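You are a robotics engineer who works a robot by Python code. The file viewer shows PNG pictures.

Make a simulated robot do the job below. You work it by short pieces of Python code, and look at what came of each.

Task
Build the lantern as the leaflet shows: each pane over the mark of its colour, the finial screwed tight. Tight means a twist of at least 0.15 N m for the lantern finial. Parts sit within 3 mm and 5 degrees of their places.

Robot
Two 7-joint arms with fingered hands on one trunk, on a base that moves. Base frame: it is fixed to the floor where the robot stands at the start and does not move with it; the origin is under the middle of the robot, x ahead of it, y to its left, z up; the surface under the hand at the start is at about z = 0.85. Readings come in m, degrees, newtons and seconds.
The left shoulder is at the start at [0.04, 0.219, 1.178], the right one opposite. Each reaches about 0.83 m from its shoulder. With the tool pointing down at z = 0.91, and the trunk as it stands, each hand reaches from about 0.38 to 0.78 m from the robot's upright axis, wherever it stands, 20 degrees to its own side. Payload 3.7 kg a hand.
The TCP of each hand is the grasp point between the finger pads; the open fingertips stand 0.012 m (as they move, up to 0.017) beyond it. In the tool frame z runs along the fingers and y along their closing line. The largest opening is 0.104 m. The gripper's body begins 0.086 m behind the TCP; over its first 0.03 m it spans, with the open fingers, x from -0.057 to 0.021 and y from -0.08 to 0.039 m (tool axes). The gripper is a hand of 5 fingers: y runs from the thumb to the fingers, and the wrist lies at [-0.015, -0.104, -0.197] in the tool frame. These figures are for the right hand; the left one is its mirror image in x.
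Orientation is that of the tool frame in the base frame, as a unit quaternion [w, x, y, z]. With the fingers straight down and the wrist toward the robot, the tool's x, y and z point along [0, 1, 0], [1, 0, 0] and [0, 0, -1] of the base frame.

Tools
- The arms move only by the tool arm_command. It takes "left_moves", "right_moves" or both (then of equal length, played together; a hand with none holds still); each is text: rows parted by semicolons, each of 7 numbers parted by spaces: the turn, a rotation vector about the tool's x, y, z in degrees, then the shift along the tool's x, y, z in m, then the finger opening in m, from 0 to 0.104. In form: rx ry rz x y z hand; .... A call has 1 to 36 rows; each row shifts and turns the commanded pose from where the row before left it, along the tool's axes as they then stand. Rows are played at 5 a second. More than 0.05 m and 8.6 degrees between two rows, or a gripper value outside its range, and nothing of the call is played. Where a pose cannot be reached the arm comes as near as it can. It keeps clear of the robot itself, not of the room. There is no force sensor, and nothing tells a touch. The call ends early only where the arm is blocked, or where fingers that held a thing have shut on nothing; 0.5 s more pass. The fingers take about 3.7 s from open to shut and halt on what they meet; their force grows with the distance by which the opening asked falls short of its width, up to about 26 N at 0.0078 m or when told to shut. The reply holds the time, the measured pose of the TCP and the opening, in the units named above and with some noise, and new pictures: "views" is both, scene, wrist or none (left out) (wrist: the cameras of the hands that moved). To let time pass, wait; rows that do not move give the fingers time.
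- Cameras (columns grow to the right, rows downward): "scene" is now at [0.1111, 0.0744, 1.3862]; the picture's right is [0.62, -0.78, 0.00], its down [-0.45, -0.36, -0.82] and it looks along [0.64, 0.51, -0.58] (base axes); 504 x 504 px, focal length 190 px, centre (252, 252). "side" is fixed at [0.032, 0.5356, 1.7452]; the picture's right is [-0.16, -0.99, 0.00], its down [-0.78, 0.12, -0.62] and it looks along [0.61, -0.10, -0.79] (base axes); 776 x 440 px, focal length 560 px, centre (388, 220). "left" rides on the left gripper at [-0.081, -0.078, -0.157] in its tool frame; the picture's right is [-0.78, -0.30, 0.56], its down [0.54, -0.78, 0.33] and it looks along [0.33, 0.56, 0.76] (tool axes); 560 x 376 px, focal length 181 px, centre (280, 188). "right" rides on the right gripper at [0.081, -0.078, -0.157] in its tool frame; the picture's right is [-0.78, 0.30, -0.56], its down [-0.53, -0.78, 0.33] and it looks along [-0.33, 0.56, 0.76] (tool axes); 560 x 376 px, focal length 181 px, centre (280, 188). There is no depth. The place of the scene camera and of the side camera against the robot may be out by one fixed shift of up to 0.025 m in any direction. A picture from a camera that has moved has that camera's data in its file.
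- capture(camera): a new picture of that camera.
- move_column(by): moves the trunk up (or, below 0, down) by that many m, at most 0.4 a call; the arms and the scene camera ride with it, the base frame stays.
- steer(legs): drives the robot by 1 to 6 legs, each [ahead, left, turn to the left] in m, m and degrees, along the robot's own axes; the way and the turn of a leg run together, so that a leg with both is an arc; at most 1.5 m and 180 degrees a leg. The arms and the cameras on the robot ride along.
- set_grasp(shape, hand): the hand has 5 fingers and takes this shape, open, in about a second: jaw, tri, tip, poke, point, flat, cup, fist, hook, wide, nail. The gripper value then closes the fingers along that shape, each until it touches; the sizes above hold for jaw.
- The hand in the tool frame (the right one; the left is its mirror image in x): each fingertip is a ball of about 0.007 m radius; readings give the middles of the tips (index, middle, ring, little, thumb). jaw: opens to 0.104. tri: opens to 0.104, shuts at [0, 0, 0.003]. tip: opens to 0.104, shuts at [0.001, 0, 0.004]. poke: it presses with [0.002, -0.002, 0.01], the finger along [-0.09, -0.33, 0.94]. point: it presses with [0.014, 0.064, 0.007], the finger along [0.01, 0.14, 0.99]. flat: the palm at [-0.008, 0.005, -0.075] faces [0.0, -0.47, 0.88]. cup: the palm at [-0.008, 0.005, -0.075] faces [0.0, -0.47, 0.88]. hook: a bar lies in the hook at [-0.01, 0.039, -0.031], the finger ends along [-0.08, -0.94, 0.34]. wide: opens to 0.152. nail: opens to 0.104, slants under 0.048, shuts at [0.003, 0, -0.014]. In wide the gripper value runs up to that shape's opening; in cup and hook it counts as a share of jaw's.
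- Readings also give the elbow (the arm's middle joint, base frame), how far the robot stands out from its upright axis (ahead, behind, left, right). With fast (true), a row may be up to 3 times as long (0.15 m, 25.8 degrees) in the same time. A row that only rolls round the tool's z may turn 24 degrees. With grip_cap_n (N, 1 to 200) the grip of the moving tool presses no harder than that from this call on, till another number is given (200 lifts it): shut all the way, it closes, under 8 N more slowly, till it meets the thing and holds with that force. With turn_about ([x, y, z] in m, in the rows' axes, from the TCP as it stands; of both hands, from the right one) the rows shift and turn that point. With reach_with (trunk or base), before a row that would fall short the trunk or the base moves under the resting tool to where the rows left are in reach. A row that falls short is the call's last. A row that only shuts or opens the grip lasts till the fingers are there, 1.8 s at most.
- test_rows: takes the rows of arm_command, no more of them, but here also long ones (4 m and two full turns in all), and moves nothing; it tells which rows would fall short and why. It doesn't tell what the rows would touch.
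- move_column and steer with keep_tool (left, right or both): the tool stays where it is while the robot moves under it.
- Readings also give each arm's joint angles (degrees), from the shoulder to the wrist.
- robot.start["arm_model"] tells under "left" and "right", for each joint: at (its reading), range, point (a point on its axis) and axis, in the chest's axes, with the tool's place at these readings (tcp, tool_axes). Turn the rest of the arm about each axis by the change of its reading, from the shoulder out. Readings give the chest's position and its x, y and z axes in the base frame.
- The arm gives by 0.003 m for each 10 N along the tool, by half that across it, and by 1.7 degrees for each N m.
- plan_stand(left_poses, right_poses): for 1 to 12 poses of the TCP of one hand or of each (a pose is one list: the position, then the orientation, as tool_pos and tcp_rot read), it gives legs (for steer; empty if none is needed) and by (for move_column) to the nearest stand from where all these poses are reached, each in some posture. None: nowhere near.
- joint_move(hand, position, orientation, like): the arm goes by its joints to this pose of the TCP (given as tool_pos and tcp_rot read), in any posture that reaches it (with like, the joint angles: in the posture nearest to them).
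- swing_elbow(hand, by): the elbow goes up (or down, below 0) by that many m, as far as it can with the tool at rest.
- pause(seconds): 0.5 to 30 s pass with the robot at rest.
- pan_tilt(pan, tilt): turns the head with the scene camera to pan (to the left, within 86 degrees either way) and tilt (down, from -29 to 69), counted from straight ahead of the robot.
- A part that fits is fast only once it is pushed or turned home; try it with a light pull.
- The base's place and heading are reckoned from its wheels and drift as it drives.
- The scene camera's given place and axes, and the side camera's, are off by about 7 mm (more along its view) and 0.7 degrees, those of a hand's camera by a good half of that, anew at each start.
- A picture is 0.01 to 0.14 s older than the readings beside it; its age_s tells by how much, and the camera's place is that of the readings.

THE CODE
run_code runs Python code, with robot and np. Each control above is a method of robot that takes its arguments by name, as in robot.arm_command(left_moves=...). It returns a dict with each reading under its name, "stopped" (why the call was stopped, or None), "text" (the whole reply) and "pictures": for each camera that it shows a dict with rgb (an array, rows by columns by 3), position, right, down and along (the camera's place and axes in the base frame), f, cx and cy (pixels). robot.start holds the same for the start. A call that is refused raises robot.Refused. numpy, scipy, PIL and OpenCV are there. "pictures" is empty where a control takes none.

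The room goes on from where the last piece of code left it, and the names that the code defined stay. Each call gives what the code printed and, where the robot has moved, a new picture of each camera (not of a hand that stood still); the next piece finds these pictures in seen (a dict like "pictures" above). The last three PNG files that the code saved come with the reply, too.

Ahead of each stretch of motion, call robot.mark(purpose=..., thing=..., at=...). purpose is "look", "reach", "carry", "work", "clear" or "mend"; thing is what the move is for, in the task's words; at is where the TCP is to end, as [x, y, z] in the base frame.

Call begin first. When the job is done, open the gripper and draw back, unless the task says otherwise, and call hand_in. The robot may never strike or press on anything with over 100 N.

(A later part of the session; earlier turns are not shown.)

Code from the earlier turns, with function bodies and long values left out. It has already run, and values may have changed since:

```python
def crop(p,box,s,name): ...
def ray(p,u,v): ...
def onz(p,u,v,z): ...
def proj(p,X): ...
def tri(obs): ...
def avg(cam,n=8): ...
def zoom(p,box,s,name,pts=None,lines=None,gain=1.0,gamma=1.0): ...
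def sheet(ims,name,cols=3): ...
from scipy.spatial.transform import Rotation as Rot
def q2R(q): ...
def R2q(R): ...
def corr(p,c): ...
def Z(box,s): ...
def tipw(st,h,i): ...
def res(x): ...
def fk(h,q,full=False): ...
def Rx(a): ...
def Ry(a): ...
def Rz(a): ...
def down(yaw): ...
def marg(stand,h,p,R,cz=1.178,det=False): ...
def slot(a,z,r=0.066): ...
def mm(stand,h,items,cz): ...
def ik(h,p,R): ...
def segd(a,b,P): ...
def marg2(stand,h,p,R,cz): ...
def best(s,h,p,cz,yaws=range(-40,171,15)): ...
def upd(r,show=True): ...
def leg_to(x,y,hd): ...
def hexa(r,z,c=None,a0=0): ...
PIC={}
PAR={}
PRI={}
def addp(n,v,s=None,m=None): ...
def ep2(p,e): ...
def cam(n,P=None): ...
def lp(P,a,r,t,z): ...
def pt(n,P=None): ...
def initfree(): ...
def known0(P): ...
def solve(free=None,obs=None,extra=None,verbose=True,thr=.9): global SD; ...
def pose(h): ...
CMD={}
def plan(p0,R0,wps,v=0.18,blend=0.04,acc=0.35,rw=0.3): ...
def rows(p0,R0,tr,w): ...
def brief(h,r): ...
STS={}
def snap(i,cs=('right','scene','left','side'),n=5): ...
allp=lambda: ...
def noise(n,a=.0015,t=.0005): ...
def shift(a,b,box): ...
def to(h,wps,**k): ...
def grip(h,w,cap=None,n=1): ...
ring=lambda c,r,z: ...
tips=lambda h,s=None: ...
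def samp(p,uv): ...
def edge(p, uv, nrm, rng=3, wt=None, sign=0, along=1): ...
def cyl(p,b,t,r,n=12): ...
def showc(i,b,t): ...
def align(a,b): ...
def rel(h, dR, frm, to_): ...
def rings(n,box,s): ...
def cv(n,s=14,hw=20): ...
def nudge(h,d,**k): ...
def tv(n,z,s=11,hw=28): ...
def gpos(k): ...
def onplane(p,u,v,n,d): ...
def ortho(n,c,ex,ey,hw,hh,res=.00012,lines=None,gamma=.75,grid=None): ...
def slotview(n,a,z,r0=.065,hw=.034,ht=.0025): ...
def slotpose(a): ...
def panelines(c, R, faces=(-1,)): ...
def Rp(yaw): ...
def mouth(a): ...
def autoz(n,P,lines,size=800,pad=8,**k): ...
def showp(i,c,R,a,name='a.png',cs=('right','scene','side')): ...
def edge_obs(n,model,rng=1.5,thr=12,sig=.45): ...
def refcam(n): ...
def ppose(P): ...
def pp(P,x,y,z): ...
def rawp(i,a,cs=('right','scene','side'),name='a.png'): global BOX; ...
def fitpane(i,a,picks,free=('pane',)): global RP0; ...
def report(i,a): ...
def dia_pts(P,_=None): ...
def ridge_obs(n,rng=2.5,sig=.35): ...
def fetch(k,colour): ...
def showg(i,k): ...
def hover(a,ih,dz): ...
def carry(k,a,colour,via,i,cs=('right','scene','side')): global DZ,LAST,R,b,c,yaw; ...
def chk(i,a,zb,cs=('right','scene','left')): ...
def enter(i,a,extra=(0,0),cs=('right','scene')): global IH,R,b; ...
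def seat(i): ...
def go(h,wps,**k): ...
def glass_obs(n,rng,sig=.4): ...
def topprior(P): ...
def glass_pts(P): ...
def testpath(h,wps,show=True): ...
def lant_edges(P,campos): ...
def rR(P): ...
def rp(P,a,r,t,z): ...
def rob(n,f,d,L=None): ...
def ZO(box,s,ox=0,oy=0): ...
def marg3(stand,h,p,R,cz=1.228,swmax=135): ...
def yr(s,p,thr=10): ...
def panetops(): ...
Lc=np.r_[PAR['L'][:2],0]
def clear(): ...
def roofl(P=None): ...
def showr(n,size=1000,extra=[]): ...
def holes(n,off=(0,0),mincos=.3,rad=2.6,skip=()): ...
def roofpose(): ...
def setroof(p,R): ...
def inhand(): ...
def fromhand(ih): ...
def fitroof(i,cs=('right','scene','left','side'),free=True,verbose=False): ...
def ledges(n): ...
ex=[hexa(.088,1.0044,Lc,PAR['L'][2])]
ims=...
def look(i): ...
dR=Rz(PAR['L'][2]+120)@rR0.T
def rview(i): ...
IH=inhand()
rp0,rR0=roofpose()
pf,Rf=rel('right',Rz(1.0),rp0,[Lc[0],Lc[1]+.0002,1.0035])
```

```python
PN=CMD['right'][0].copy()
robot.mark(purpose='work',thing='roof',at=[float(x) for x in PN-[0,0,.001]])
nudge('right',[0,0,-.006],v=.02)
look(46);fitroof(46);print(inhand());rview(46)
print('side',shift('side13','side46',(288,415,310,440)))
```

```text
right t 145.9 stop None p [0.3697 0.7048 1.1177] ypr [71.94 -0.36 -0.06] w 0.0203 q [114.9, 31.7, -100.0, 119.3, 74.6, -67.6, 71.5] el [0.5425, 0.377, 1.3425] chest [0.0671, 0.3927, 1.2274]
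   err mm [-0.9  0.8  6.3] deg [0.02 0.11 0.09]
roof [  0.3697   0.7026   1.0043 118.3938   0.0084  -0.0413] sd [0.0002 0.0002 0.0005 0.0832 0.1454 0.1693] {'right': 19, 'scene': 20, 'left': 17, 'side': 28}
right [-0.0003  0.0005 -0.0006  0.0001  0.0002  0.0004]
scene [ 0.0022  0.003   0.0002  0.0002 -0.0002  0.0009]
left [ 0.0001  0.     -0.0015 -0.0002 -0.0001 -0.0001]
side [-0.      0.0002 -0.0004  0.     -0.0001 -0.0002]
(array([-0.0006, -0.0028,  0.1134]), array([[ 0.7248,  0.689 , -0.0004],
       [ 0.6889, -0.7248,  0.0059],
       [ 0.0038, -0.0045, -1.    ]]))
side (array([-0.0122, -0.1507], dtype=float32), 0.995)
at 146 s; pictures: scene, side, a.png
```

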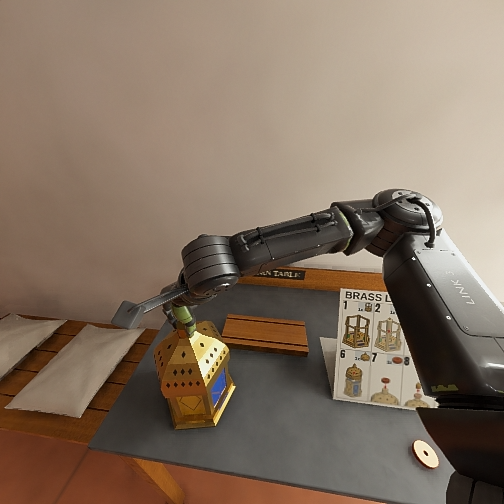

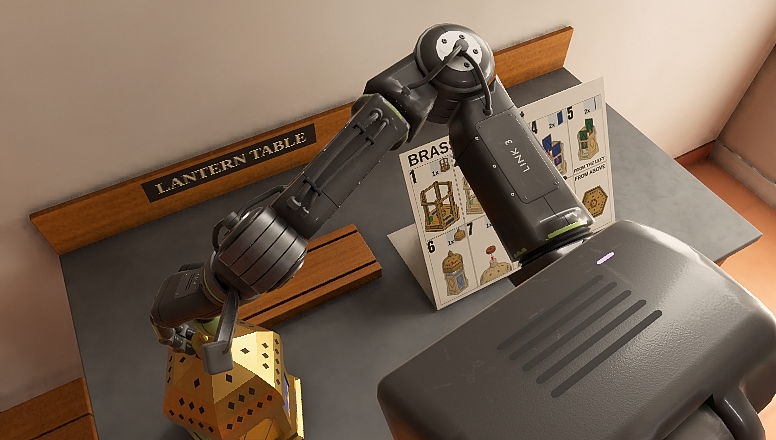

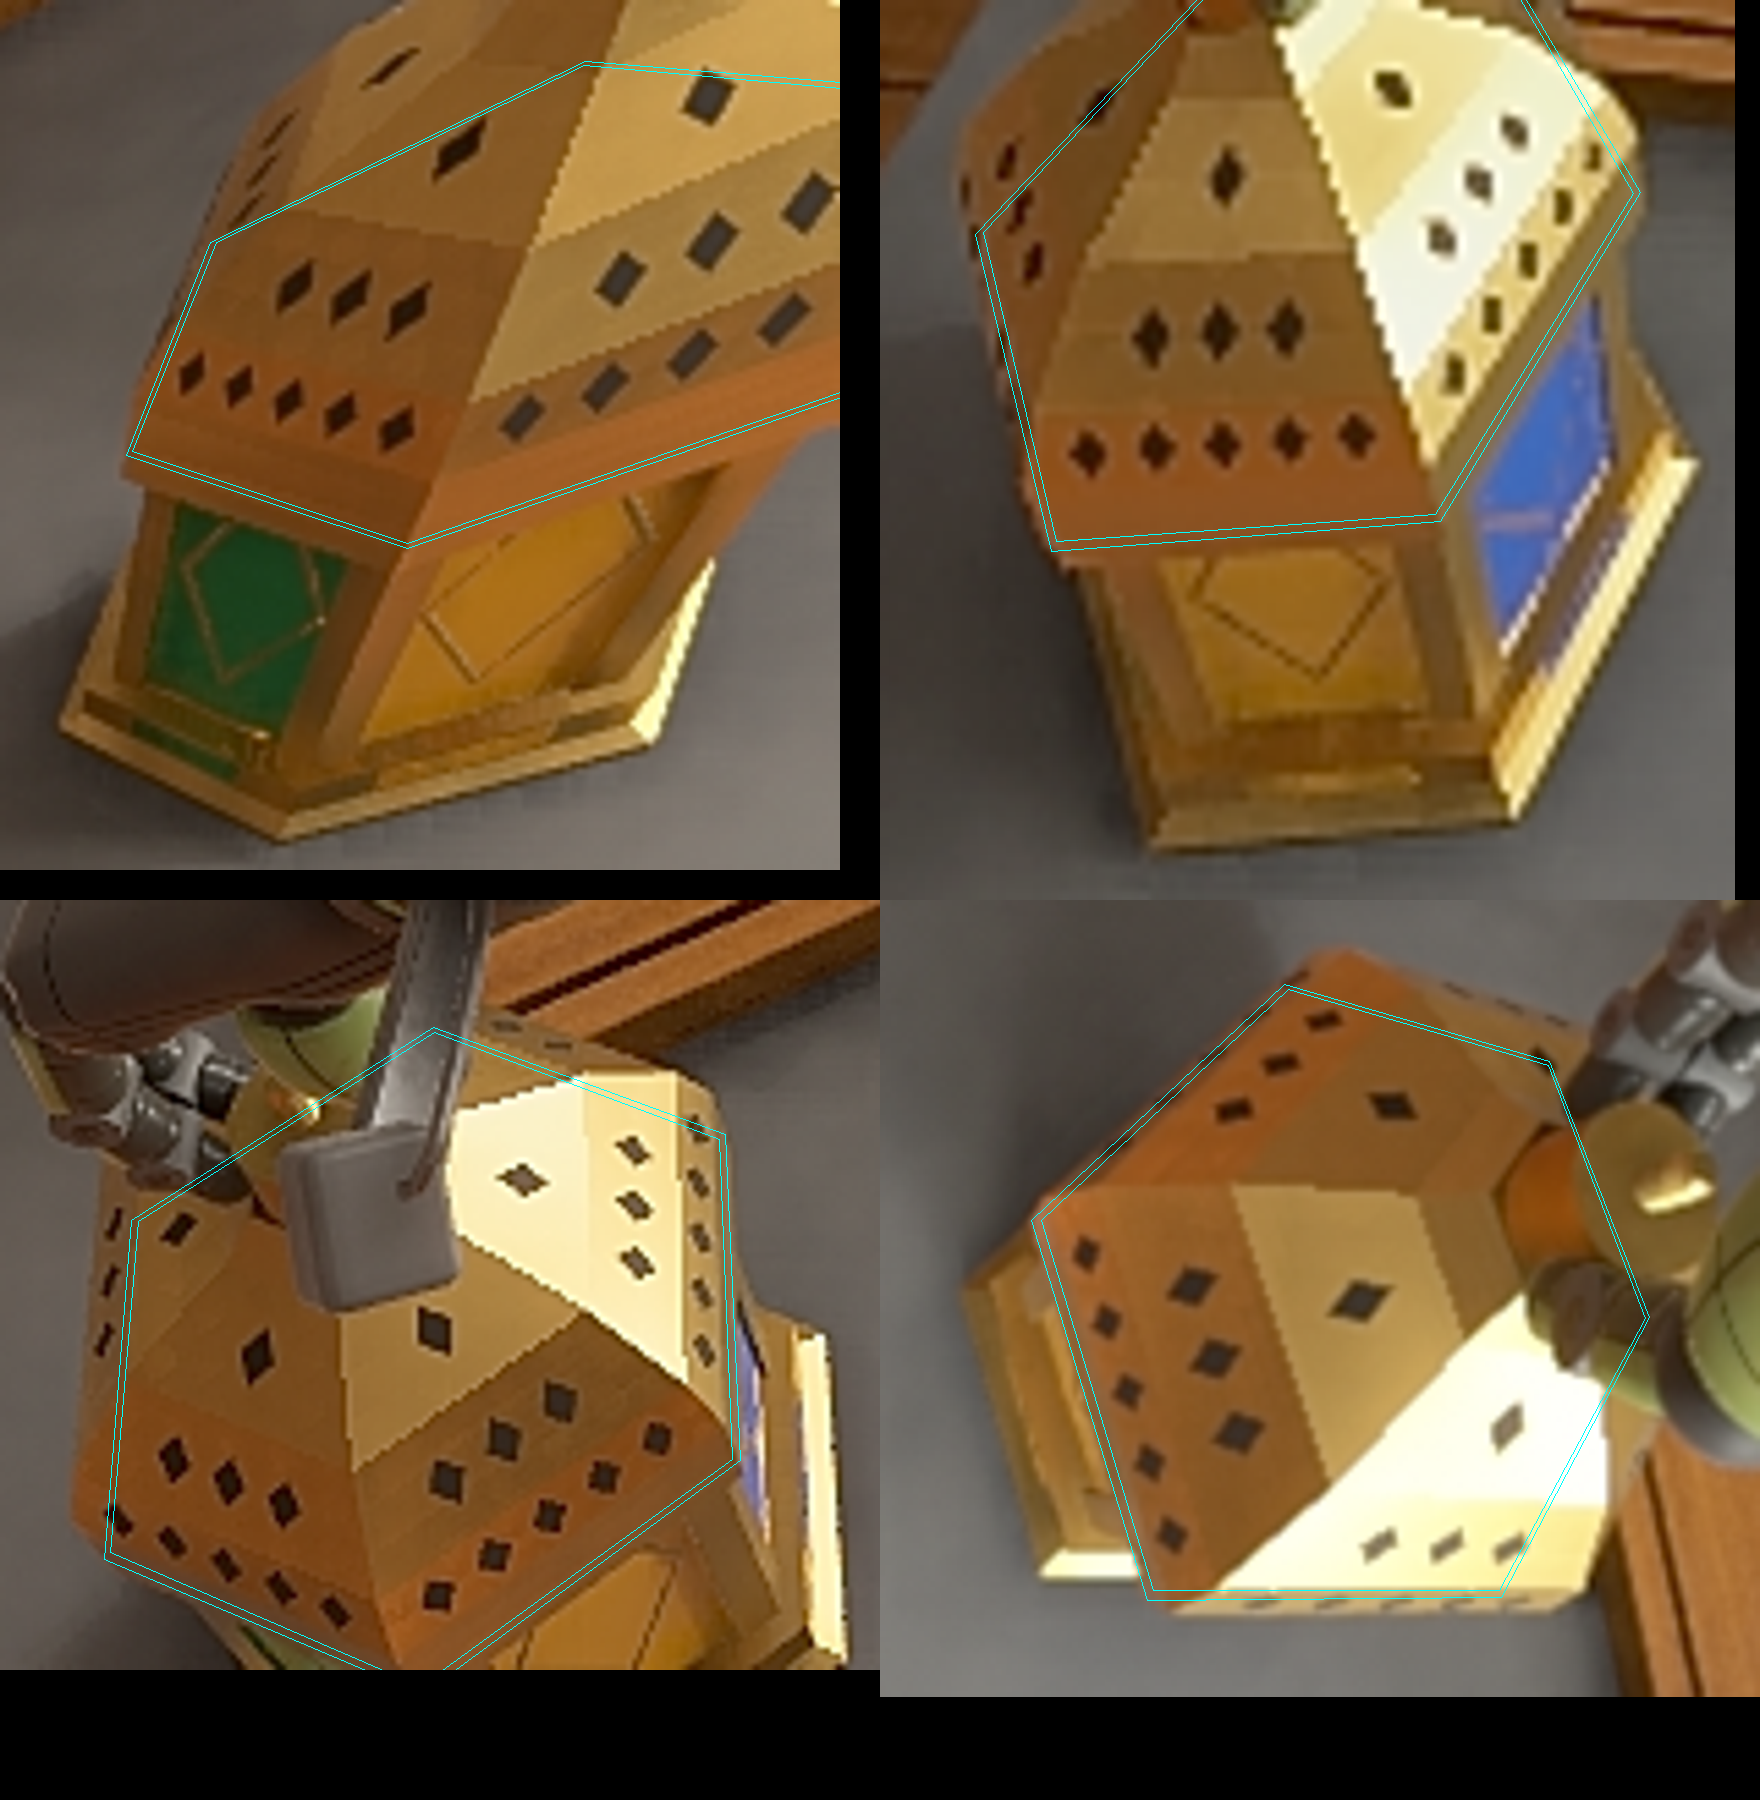

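```python
nudge('right',[0,0,.0095],v=.02)
look(47);fitroof(47);print(inhand());rview(47)
print('side',shift('side13','side47',(288,415,310,440)), shift('left46','left47',(428,100,540,145)),shift('left46','left47',(445,20,540,75)))
```

```text
right t 146.9 stop None p [0.3685 0.7053 1.1201] ypr [71.94 -0.11  0.02] w 0.0203 q [115.4, 31.7, -99.5, 119.1, 75.7, -68.1, 71.0] el [0.5389, 0.3738, 1.3483] chest [0.0675, 0.3929, 1.2272]
   err mm [-2.1  1.3 -0.8] deg [-0.18  0.26  0.09]
roof [  0.3706   0.7024   1.0073 118.4631   0.3895  -0.7191] sd [0.0002 0.0002 0.0004 0.0854 0.1543 0.1741] {'right': 18, 'scene': 20, 'left': 17, 'side': 28}
right [-0.0001 -0.0007  0.0007 -0.0008  0.0001  0.    ]
scene [ 0.0017  0.0038  0.0001  0.0002 -0.0001  0.0012]
left [-0.0006  0.0007 -0.0014 -0.0001 -0.     -0.0001]
side [-0.      0.0002 -0.0004  0.     -0.0001 -0.0002]
(array([-0.0029, -0.0023,  0.1128]), array([[ 0.7256,  0.688 ,  0.0101],
       [ 0.6881, -0.7256, -0.0084],
       [ 0.0016,  0.0131, -0.9999]]))
side (array([-0.0314, -0.1358], dtype=float32), 0.994) (array([-0.1136, -0.0274], dtype=float32), 0.997) (array([ 1.0594, -1.7021], dtype=float32), 0.994)
at 147 s; pictures: scene, right, side, a.png
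```

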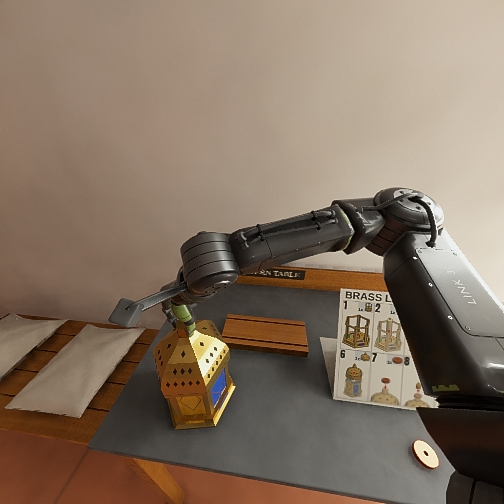

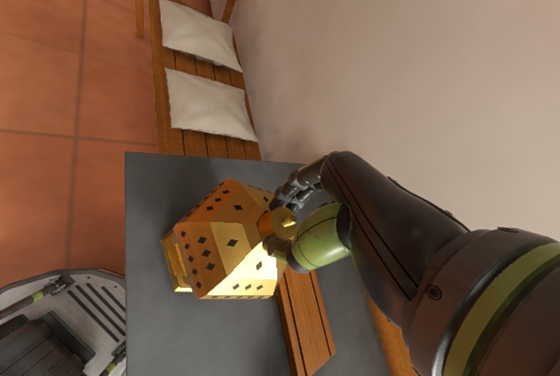

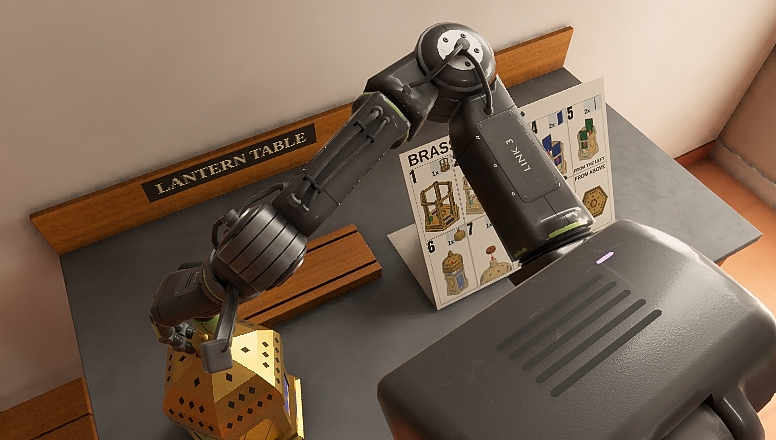

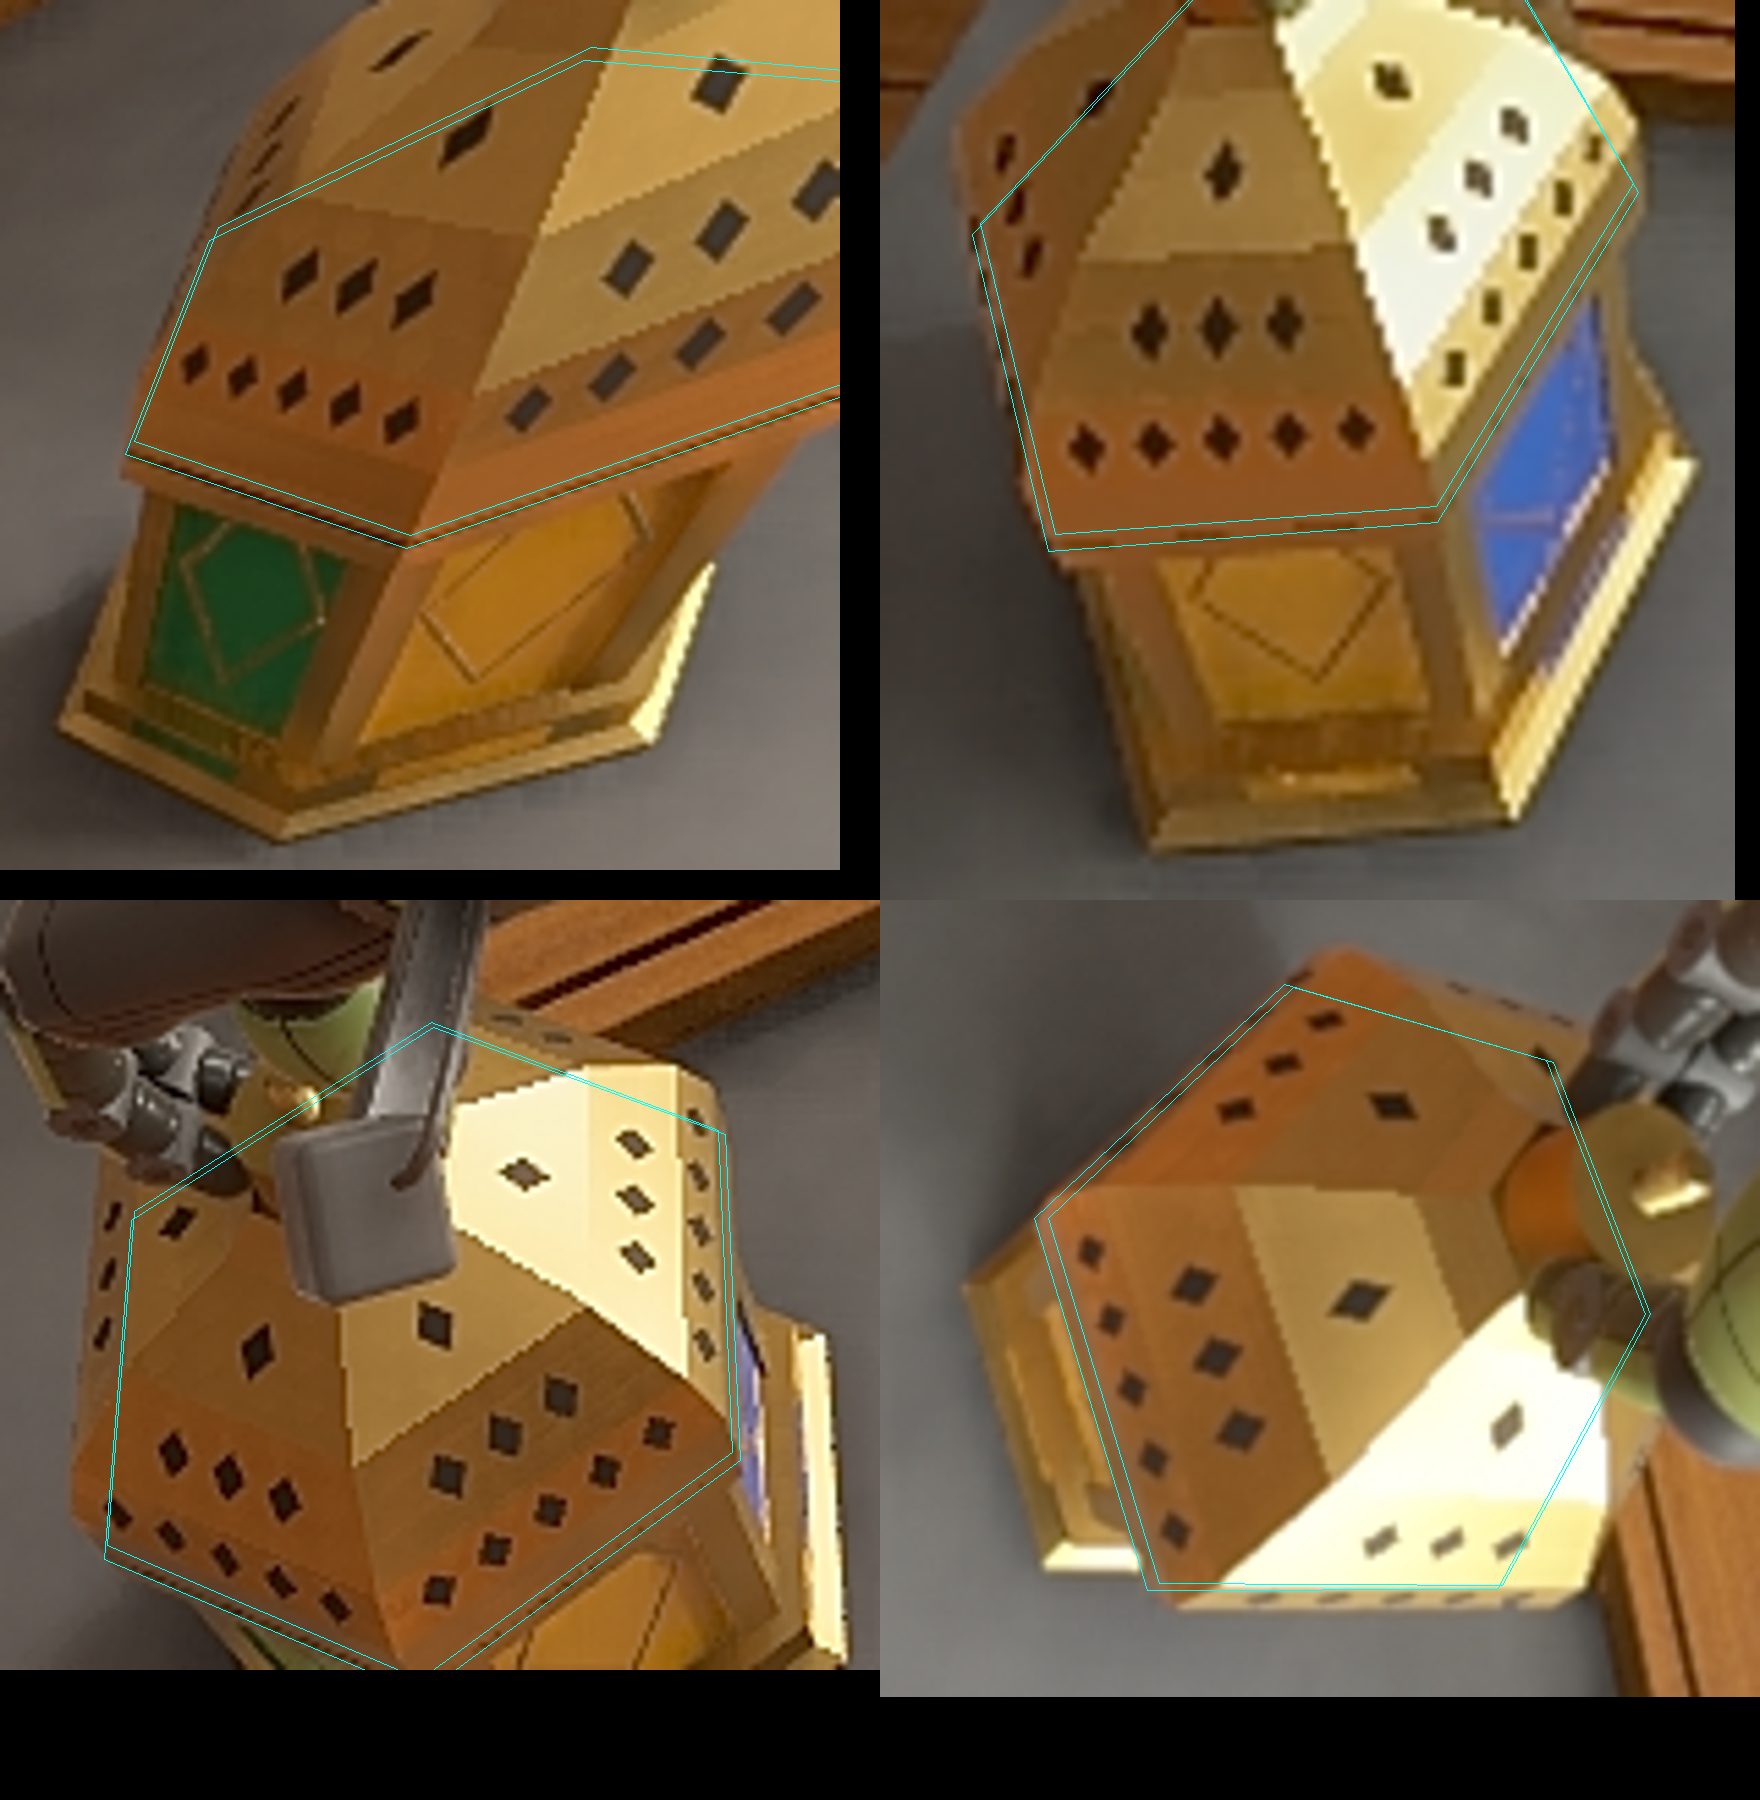

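```python
def ihcam(i,ih):
    n='right%d'%i;sv=(PAR['roof'].copy(),PRI['roof'],PAR['n_'+n].copy())
    PAR['n_'+n]=np.zeros(6);S=STS[i]
    p=PIC[n][0];Rc=np.stack([p['right'],p['down'],p['along']],1)
    R=Rc@RCT.T;t=np.array(p['position'])-R@PCT
    setroof(t+R@ih[0],R@ih[1])
    for it in range(3): solve(['roof'],[o for o in holes(n,rad=4 if it==0 else 1.) if o[1] not in('h310','h054','h053','h052','h510')],[],verbose=False)
    a,b=roofpose();kn=R.T@(pt('knob')-t)
    PAR['roof'],PRI['roof'],PAR['n_'+n]=sv
    return (R.T@(a-t)*1000).round(2),(kn*1000).round(2),np.degrees(Rot.from_matrix((R.T@b)@ih[1].T).as_rotvec()).round(2)
p=PIC['right47'][0];t,R=pose('right');RCT=R.T@np.stack([p['right'],p['down'],p['along']],1);PCT=R.T@(np.array(p['position'])-t);print(PCT,RCT)
for i in range(41,48): print(i,*ihcam(i,IH))
print([k for k in PIC if k.startswith('right')][:14])
ims=[zoom(PIC['side0'][0] if 'side0' in PIC else cam('side47'),(420,200,560,310),7,None),zoom(cam('scene39'),(335,345,470,420),7,None)]
sheet(ims,'a.png',2)
```

```text
[ 0.0802 -0.0786 -0.1586] [[-0.776  -0.5344 -0.3353]
 [ 0.2952 -0.7773  0.5555]
 [-0.5576  0.332   0.7609]]
41 [ -2.19  -2.56 112.13] [ -1.99  -2.79 -11.56] [-0.26 -0.25 -0.98]
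42 [ -2.43  -3.12 112.41] [ -2.38  -2.47 -11.28] [ 0.15 -0.18 -0.36]
43 [ -2.81  -2.41 112.2 ] [ -2.09  -2.92 -11.48] [-0.39 -0.49 -1.37]
44 [ -2.74  -2.13 112.11] [ -1.8   -3.03 -11.58] [-0.57 -0.59  0.11]
45 [ -2.55  -2.88 112.15] [ -1.95  -2.92 -11.54] [-0.18 -0.44  0.23]
46 [ -2.91  -3.31 111.45] [ -2.25  -2.82 -12.24] [ 0.07 -0.46  0.06]
47 [ -3.85  -1.96 111.92] [ -2.09  -3.06 -11.76] [-0.66 -0.98 -0.01]
['right0', 'right1', 'right2', 'right3', 'right4', 'right5', 'right6', 'right7', 'right8', 'right9', 'right10', 'right11', 'right12', 'right13']
at 147 s; pictures: a.png
```

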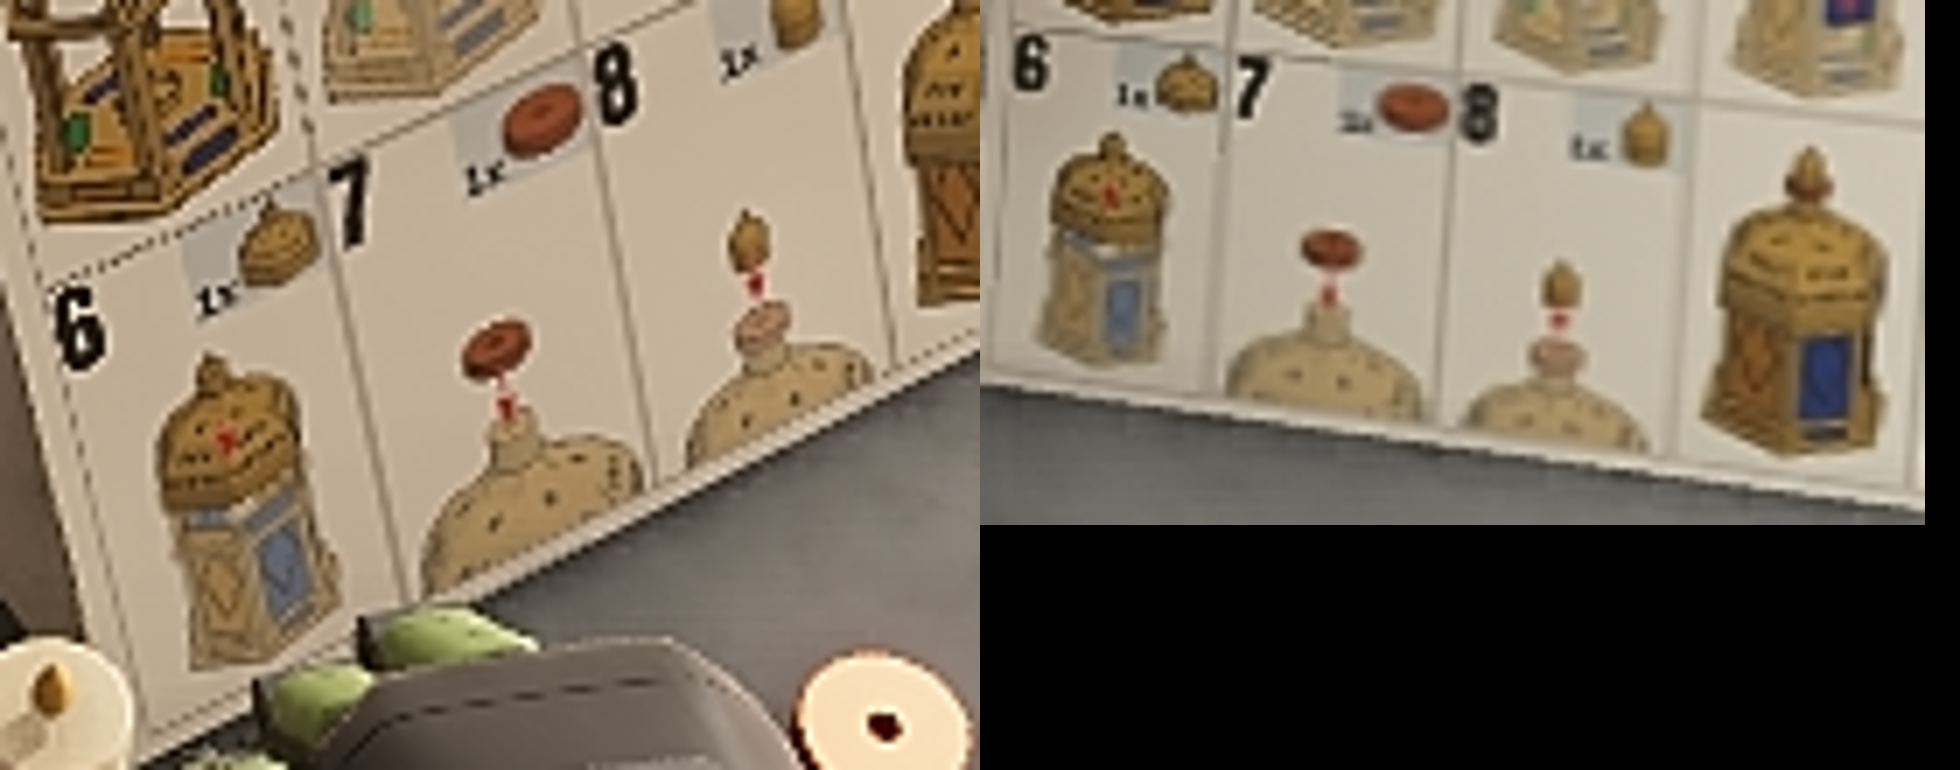

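```python
Z47=CMD['right'][0][2];RN=CMD['right'][1]
robot.mark(purpose='work',thing='roof',at=[float(x) for x in PN-[0,0,.001]])
go('right',[(PN+[0,0,.022],RN)],v=.05,cap=26)
go('right',[(PN+[0,0,.0],RN)],v=.03)
look(48);fitroof(48);print(ihcam(48,IH))
if abs(PAR['roof'][2]-1.0044)<.0015:
    nudge('right',[0,0,-.013],v=.02)
    robot.pause(seconds=.5)
    look(49);fitroof(49);print(ihcam(49,IH));rview(49)
    print('side',shift('side13','side49',(288,415,310,440)))
```

```text
right t 148.0 stop None p [0.3695 0.7046 1.1401] ypr [71.94 -0.11  0.02] w 0.019 q [117.6, 31.6, -98.8, 117.8, 78.9, -68.5, 69.2] el [0.5376, 0.3681, 1.357] chest [0.0676, 0.3932, 1.2273]
   err mm [-1.1  0.6  0.7] deg [-0.18  0.26  0.09]
right t 149.5 stop None p [0.3708 0.7064 1.1183] ypr [71.7  -0.34  0.05] w 0.019 q [115.4, 31.7, -100.2, 119.2, 75.2, -67.6, 71.4] el [0.5367, 0.378, 1.3458] chest [0.0678, 0.3931, 1.2273]
   err mm [0.2 2.4 0.9] deg [ 0.04  0.22 -0.16]
roof [  0.3706   0.7031   1.0046 120.0009   0.2812  -0.3945] sd [0.0002 0.0002 0.0005 0.0801 0.1403 0.1554] {'right': 20, 'scene': 22, 'left': 19, 'side': 29}
right [ 0.0002  0.0002 -0.0008  0.0002  0.      0.0004]
scene [ 0.0012  0.0026  0.0002  0.0001 -0.0001  0.0018]
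left [ 0.0007 -0.0004 -0.0005 -0.0002 -0.0001  0.    ]
side [-0.      0.0002 -0.0004  0.     -0.0001 -0.0002]
(array([ -2.75,  -2.52, 111.9 ]), array([ -1.61,  -3.12, -11.78]), array([-0.43, -0.69, -1.63]))
right t 150.8 stop None p [0.3706 0.7052 1.1167] ypr [71.81 -0.79  0.13] w 0.0197 q [114.7, 31.7, -100.2, 119.4, 73.9, -67.3, 71.9] el [0.5428, 0.3755, 1.3384] chest [0.0675, 0.3904, 1.2289]
   err mm [-0.   1.2 12.3] deg [ 0.5   0.15 -0.04]
roof [  0.3699   0.7028   1.0041 119.4209  -0.1579   0.1093] sd [0.0002 0.0002 0.0004 0.0822 0.1495 0.1672] {'right': 21, 'scene': 20, 'left': 17, 'side': 29}
right [ 0.0007 -0.0004 -0.0001 -0.0003 -0.0008  0.0002]
scene [ 0.0023  0.003  -0.      0.0002 -0.0002  0.0008]
left [-0.001   0.0001  0.0046  0.0003  0.0003  0.0001]
side [-0.      0.0002 -0.0004  0.     -0.0001 -0.0002]
(array([ -3.87,  -3.92, 110.67]), array([ -3.36,  -2.09, -13.02]), array([ 0.7 , -0.38, -1.03]))
side (array([-0.003 , -0.1734], dtype=float32), 0.995)
at 151 s; pictures: scene, right, side, a.png
```

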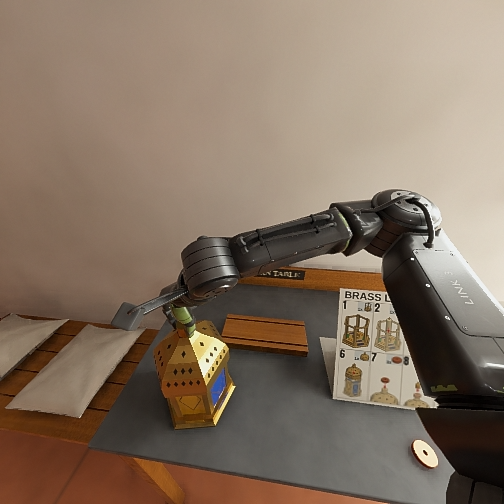

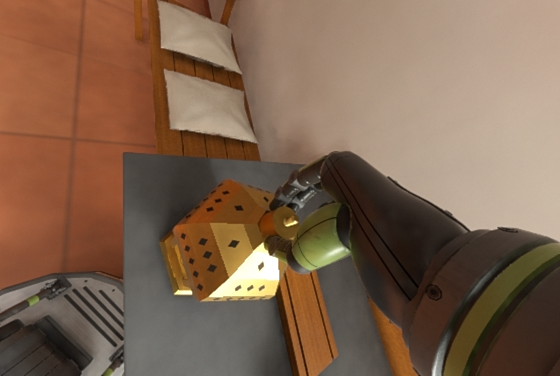

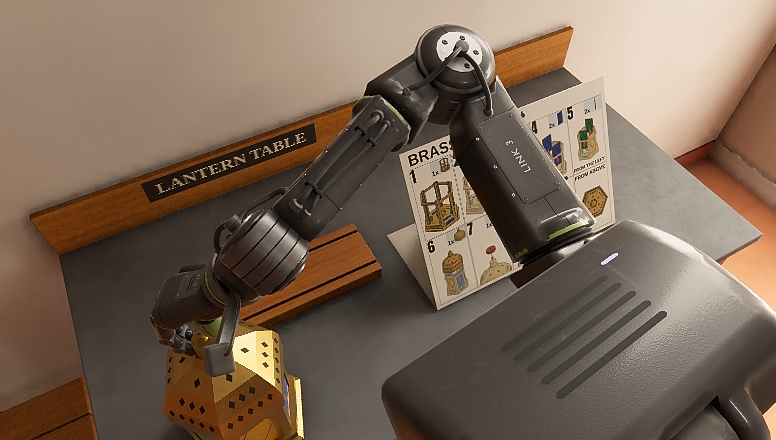

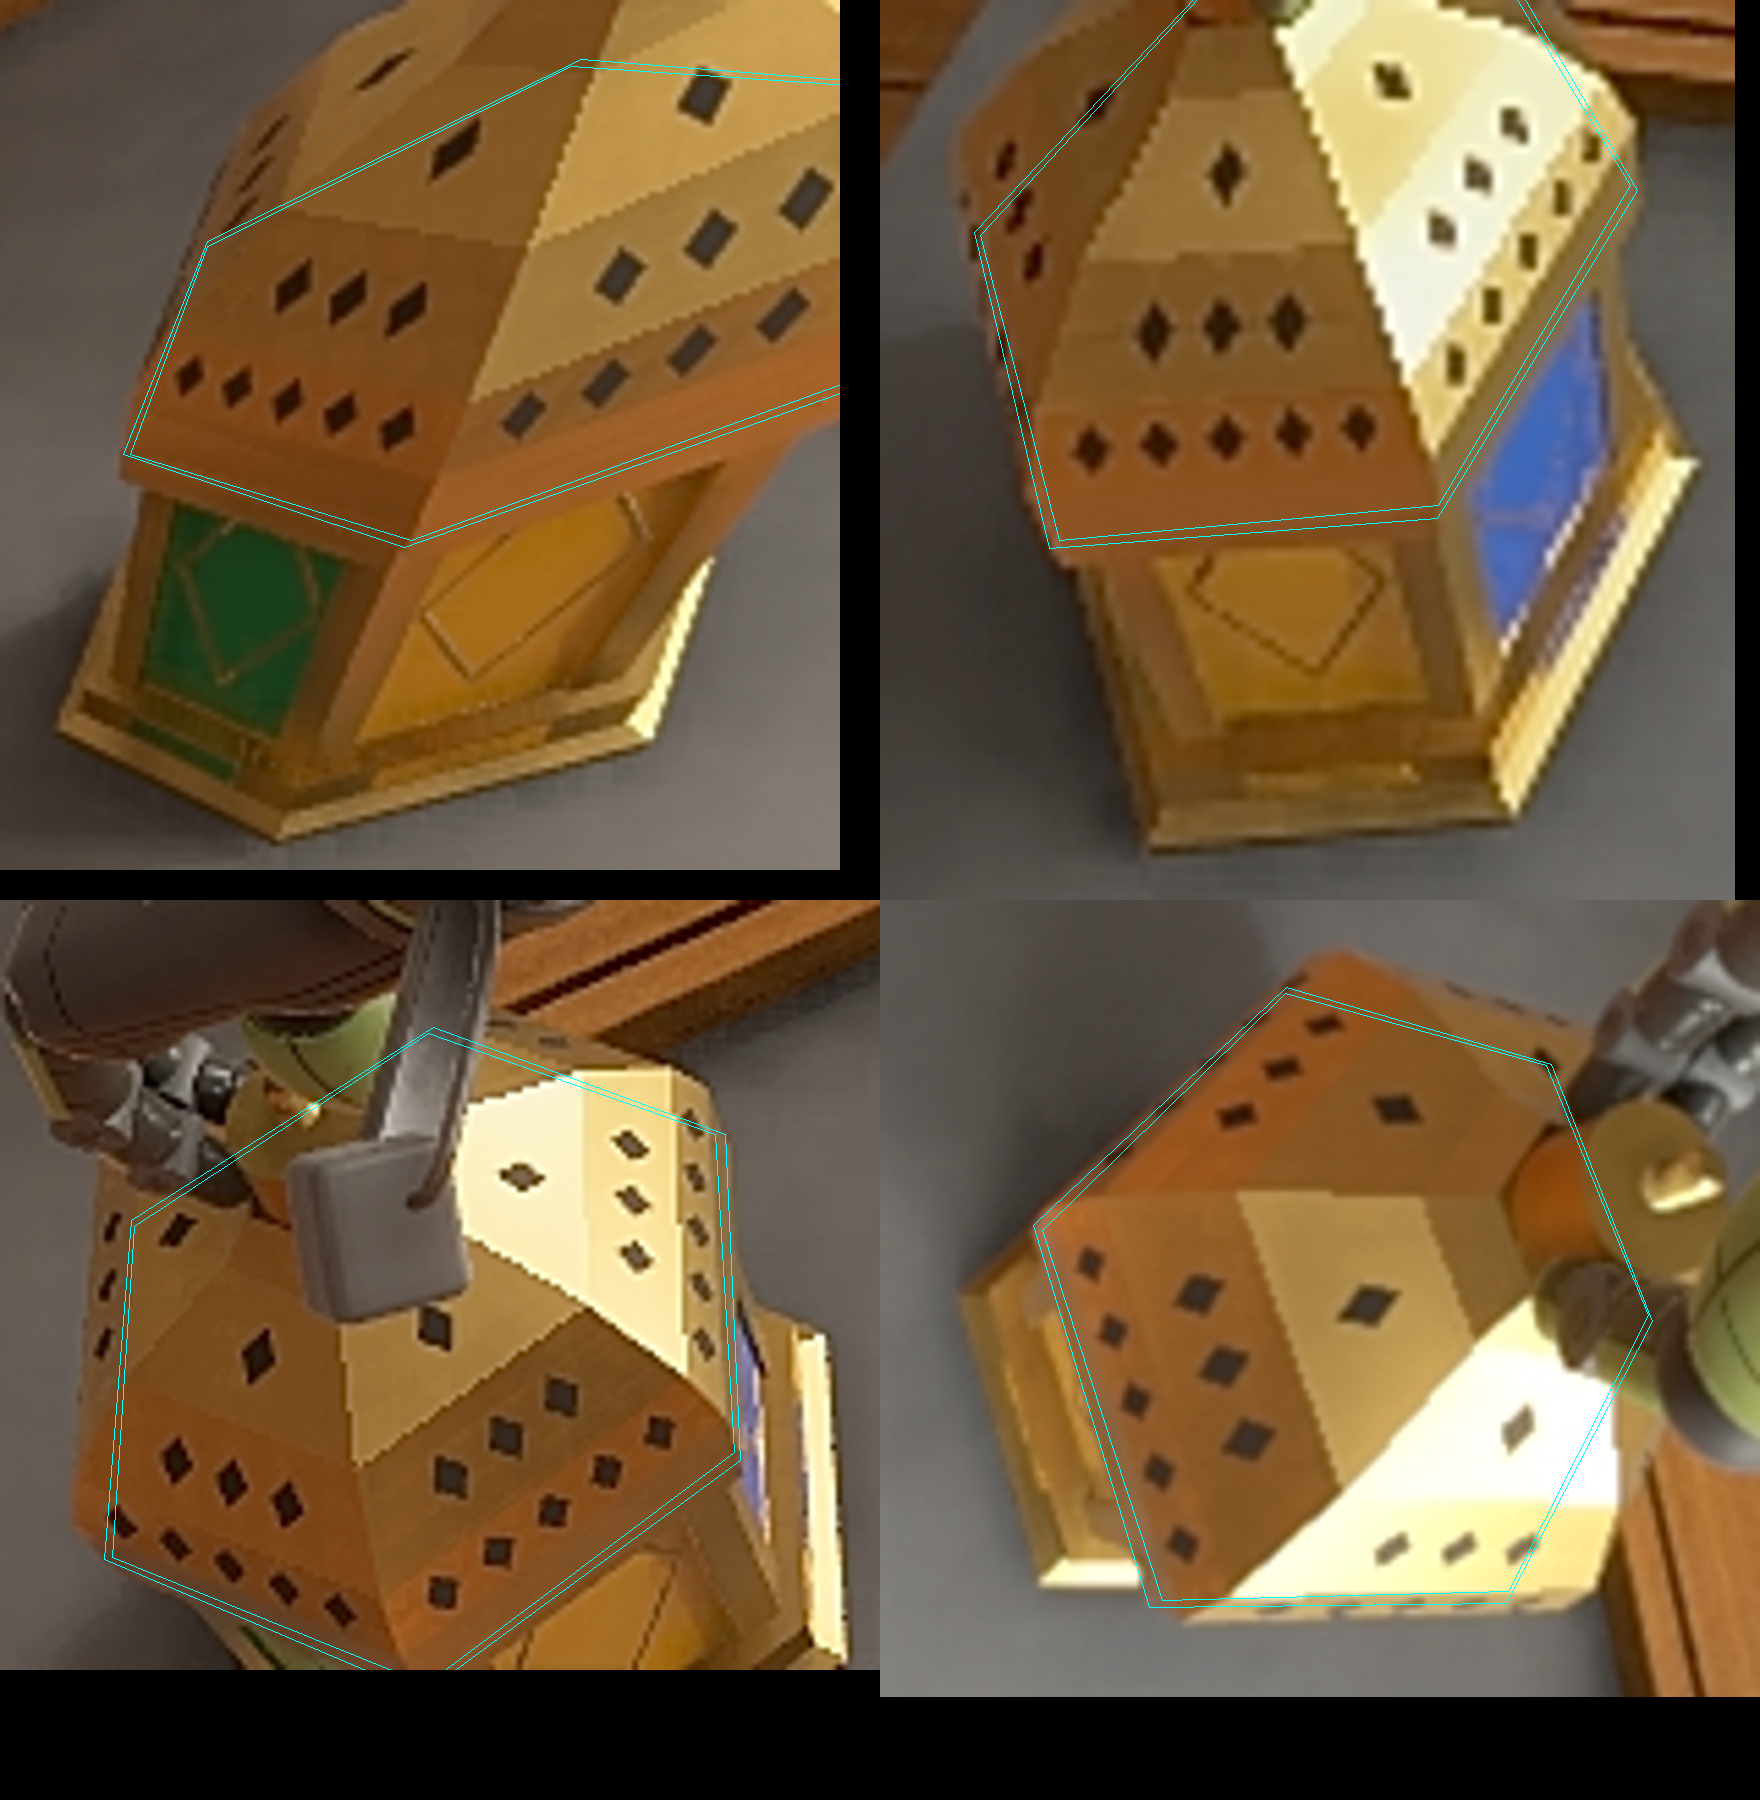

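```python
go('right',[(PN+[0,0,.0010],RN)],v=.02)
look(50);fitroof(50);print(ihcam(50,IH));rview(50)
for i in (45,47,48,49,50): print(i,shift('side46','side%d'%i,(200,385,272,425)),shift('left46','left%d'%i,(445,20,540,75))[0]-shift('left46','left%d'%i,(440,95,540,145))[0])
```

```text
right t 152.3 stop None p [0.3678 0.705  1.1185] ypr [71.81 -0.13 -0.1 ] w 0.0192 q [115.1, 31.6, -99.7, 119.3, 75.2, -68.0, 71.4] el [0.5417, 0.3741, 1.3436] chest [0.0683, 0.3935, 1.2283]
   err mm [-2.8  1.   0.1] deg [-0.2   0.15 -0.05]
roof [  0.3704   0.7024   1.0044 118.9078  -0.2599  -0.3575] sd [0.0002 0.0002 0.0005 0.0859 0.16   0.1838] {'right': 18, 'scene': 20, 'left': 17, 'side': 28}
right [-0.0006 -0.0011 -0.0003 -0.0015  0.0008  0.    ]
scene [ 0.0019  0.0033 -0.0003  0.0003 -0.0001  0.0012]
left [-0.0021 -0.0011 -0.0019 -0.0006  0.0001  0.0001]
side [-0.      0.0002 -0.0004  0.     -0.0001 -0.0002]
(array([ -4.14,  -2.82, 111.98]), array([ -2.8 ,  -2.05, -11.71]), array([ 0.2 , -0.77, -0.28]))
45 (array([-0.41  ,  0.2429], dtype=float32), 0.97) [-0.4514  0.0842]
47 (array([ 0.1452, -0.8875], dtype=float32), 0.987) [ 1.1486 -1.7014]
48 (array([ 1.1106, -1.0121], dtype=float32), 0.968) [ 1.6223 -0.5976]
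49 (array([ 0.4933, -0.6807], dtype=float32), 0.985) [ 0.3931 -0.1372]
50 (array([ 0.4342, -0.5045], dtype=float32), 0.967) [ 0.8118 -0.5872]
at 152 s; pictures: scene, side, a.png
```

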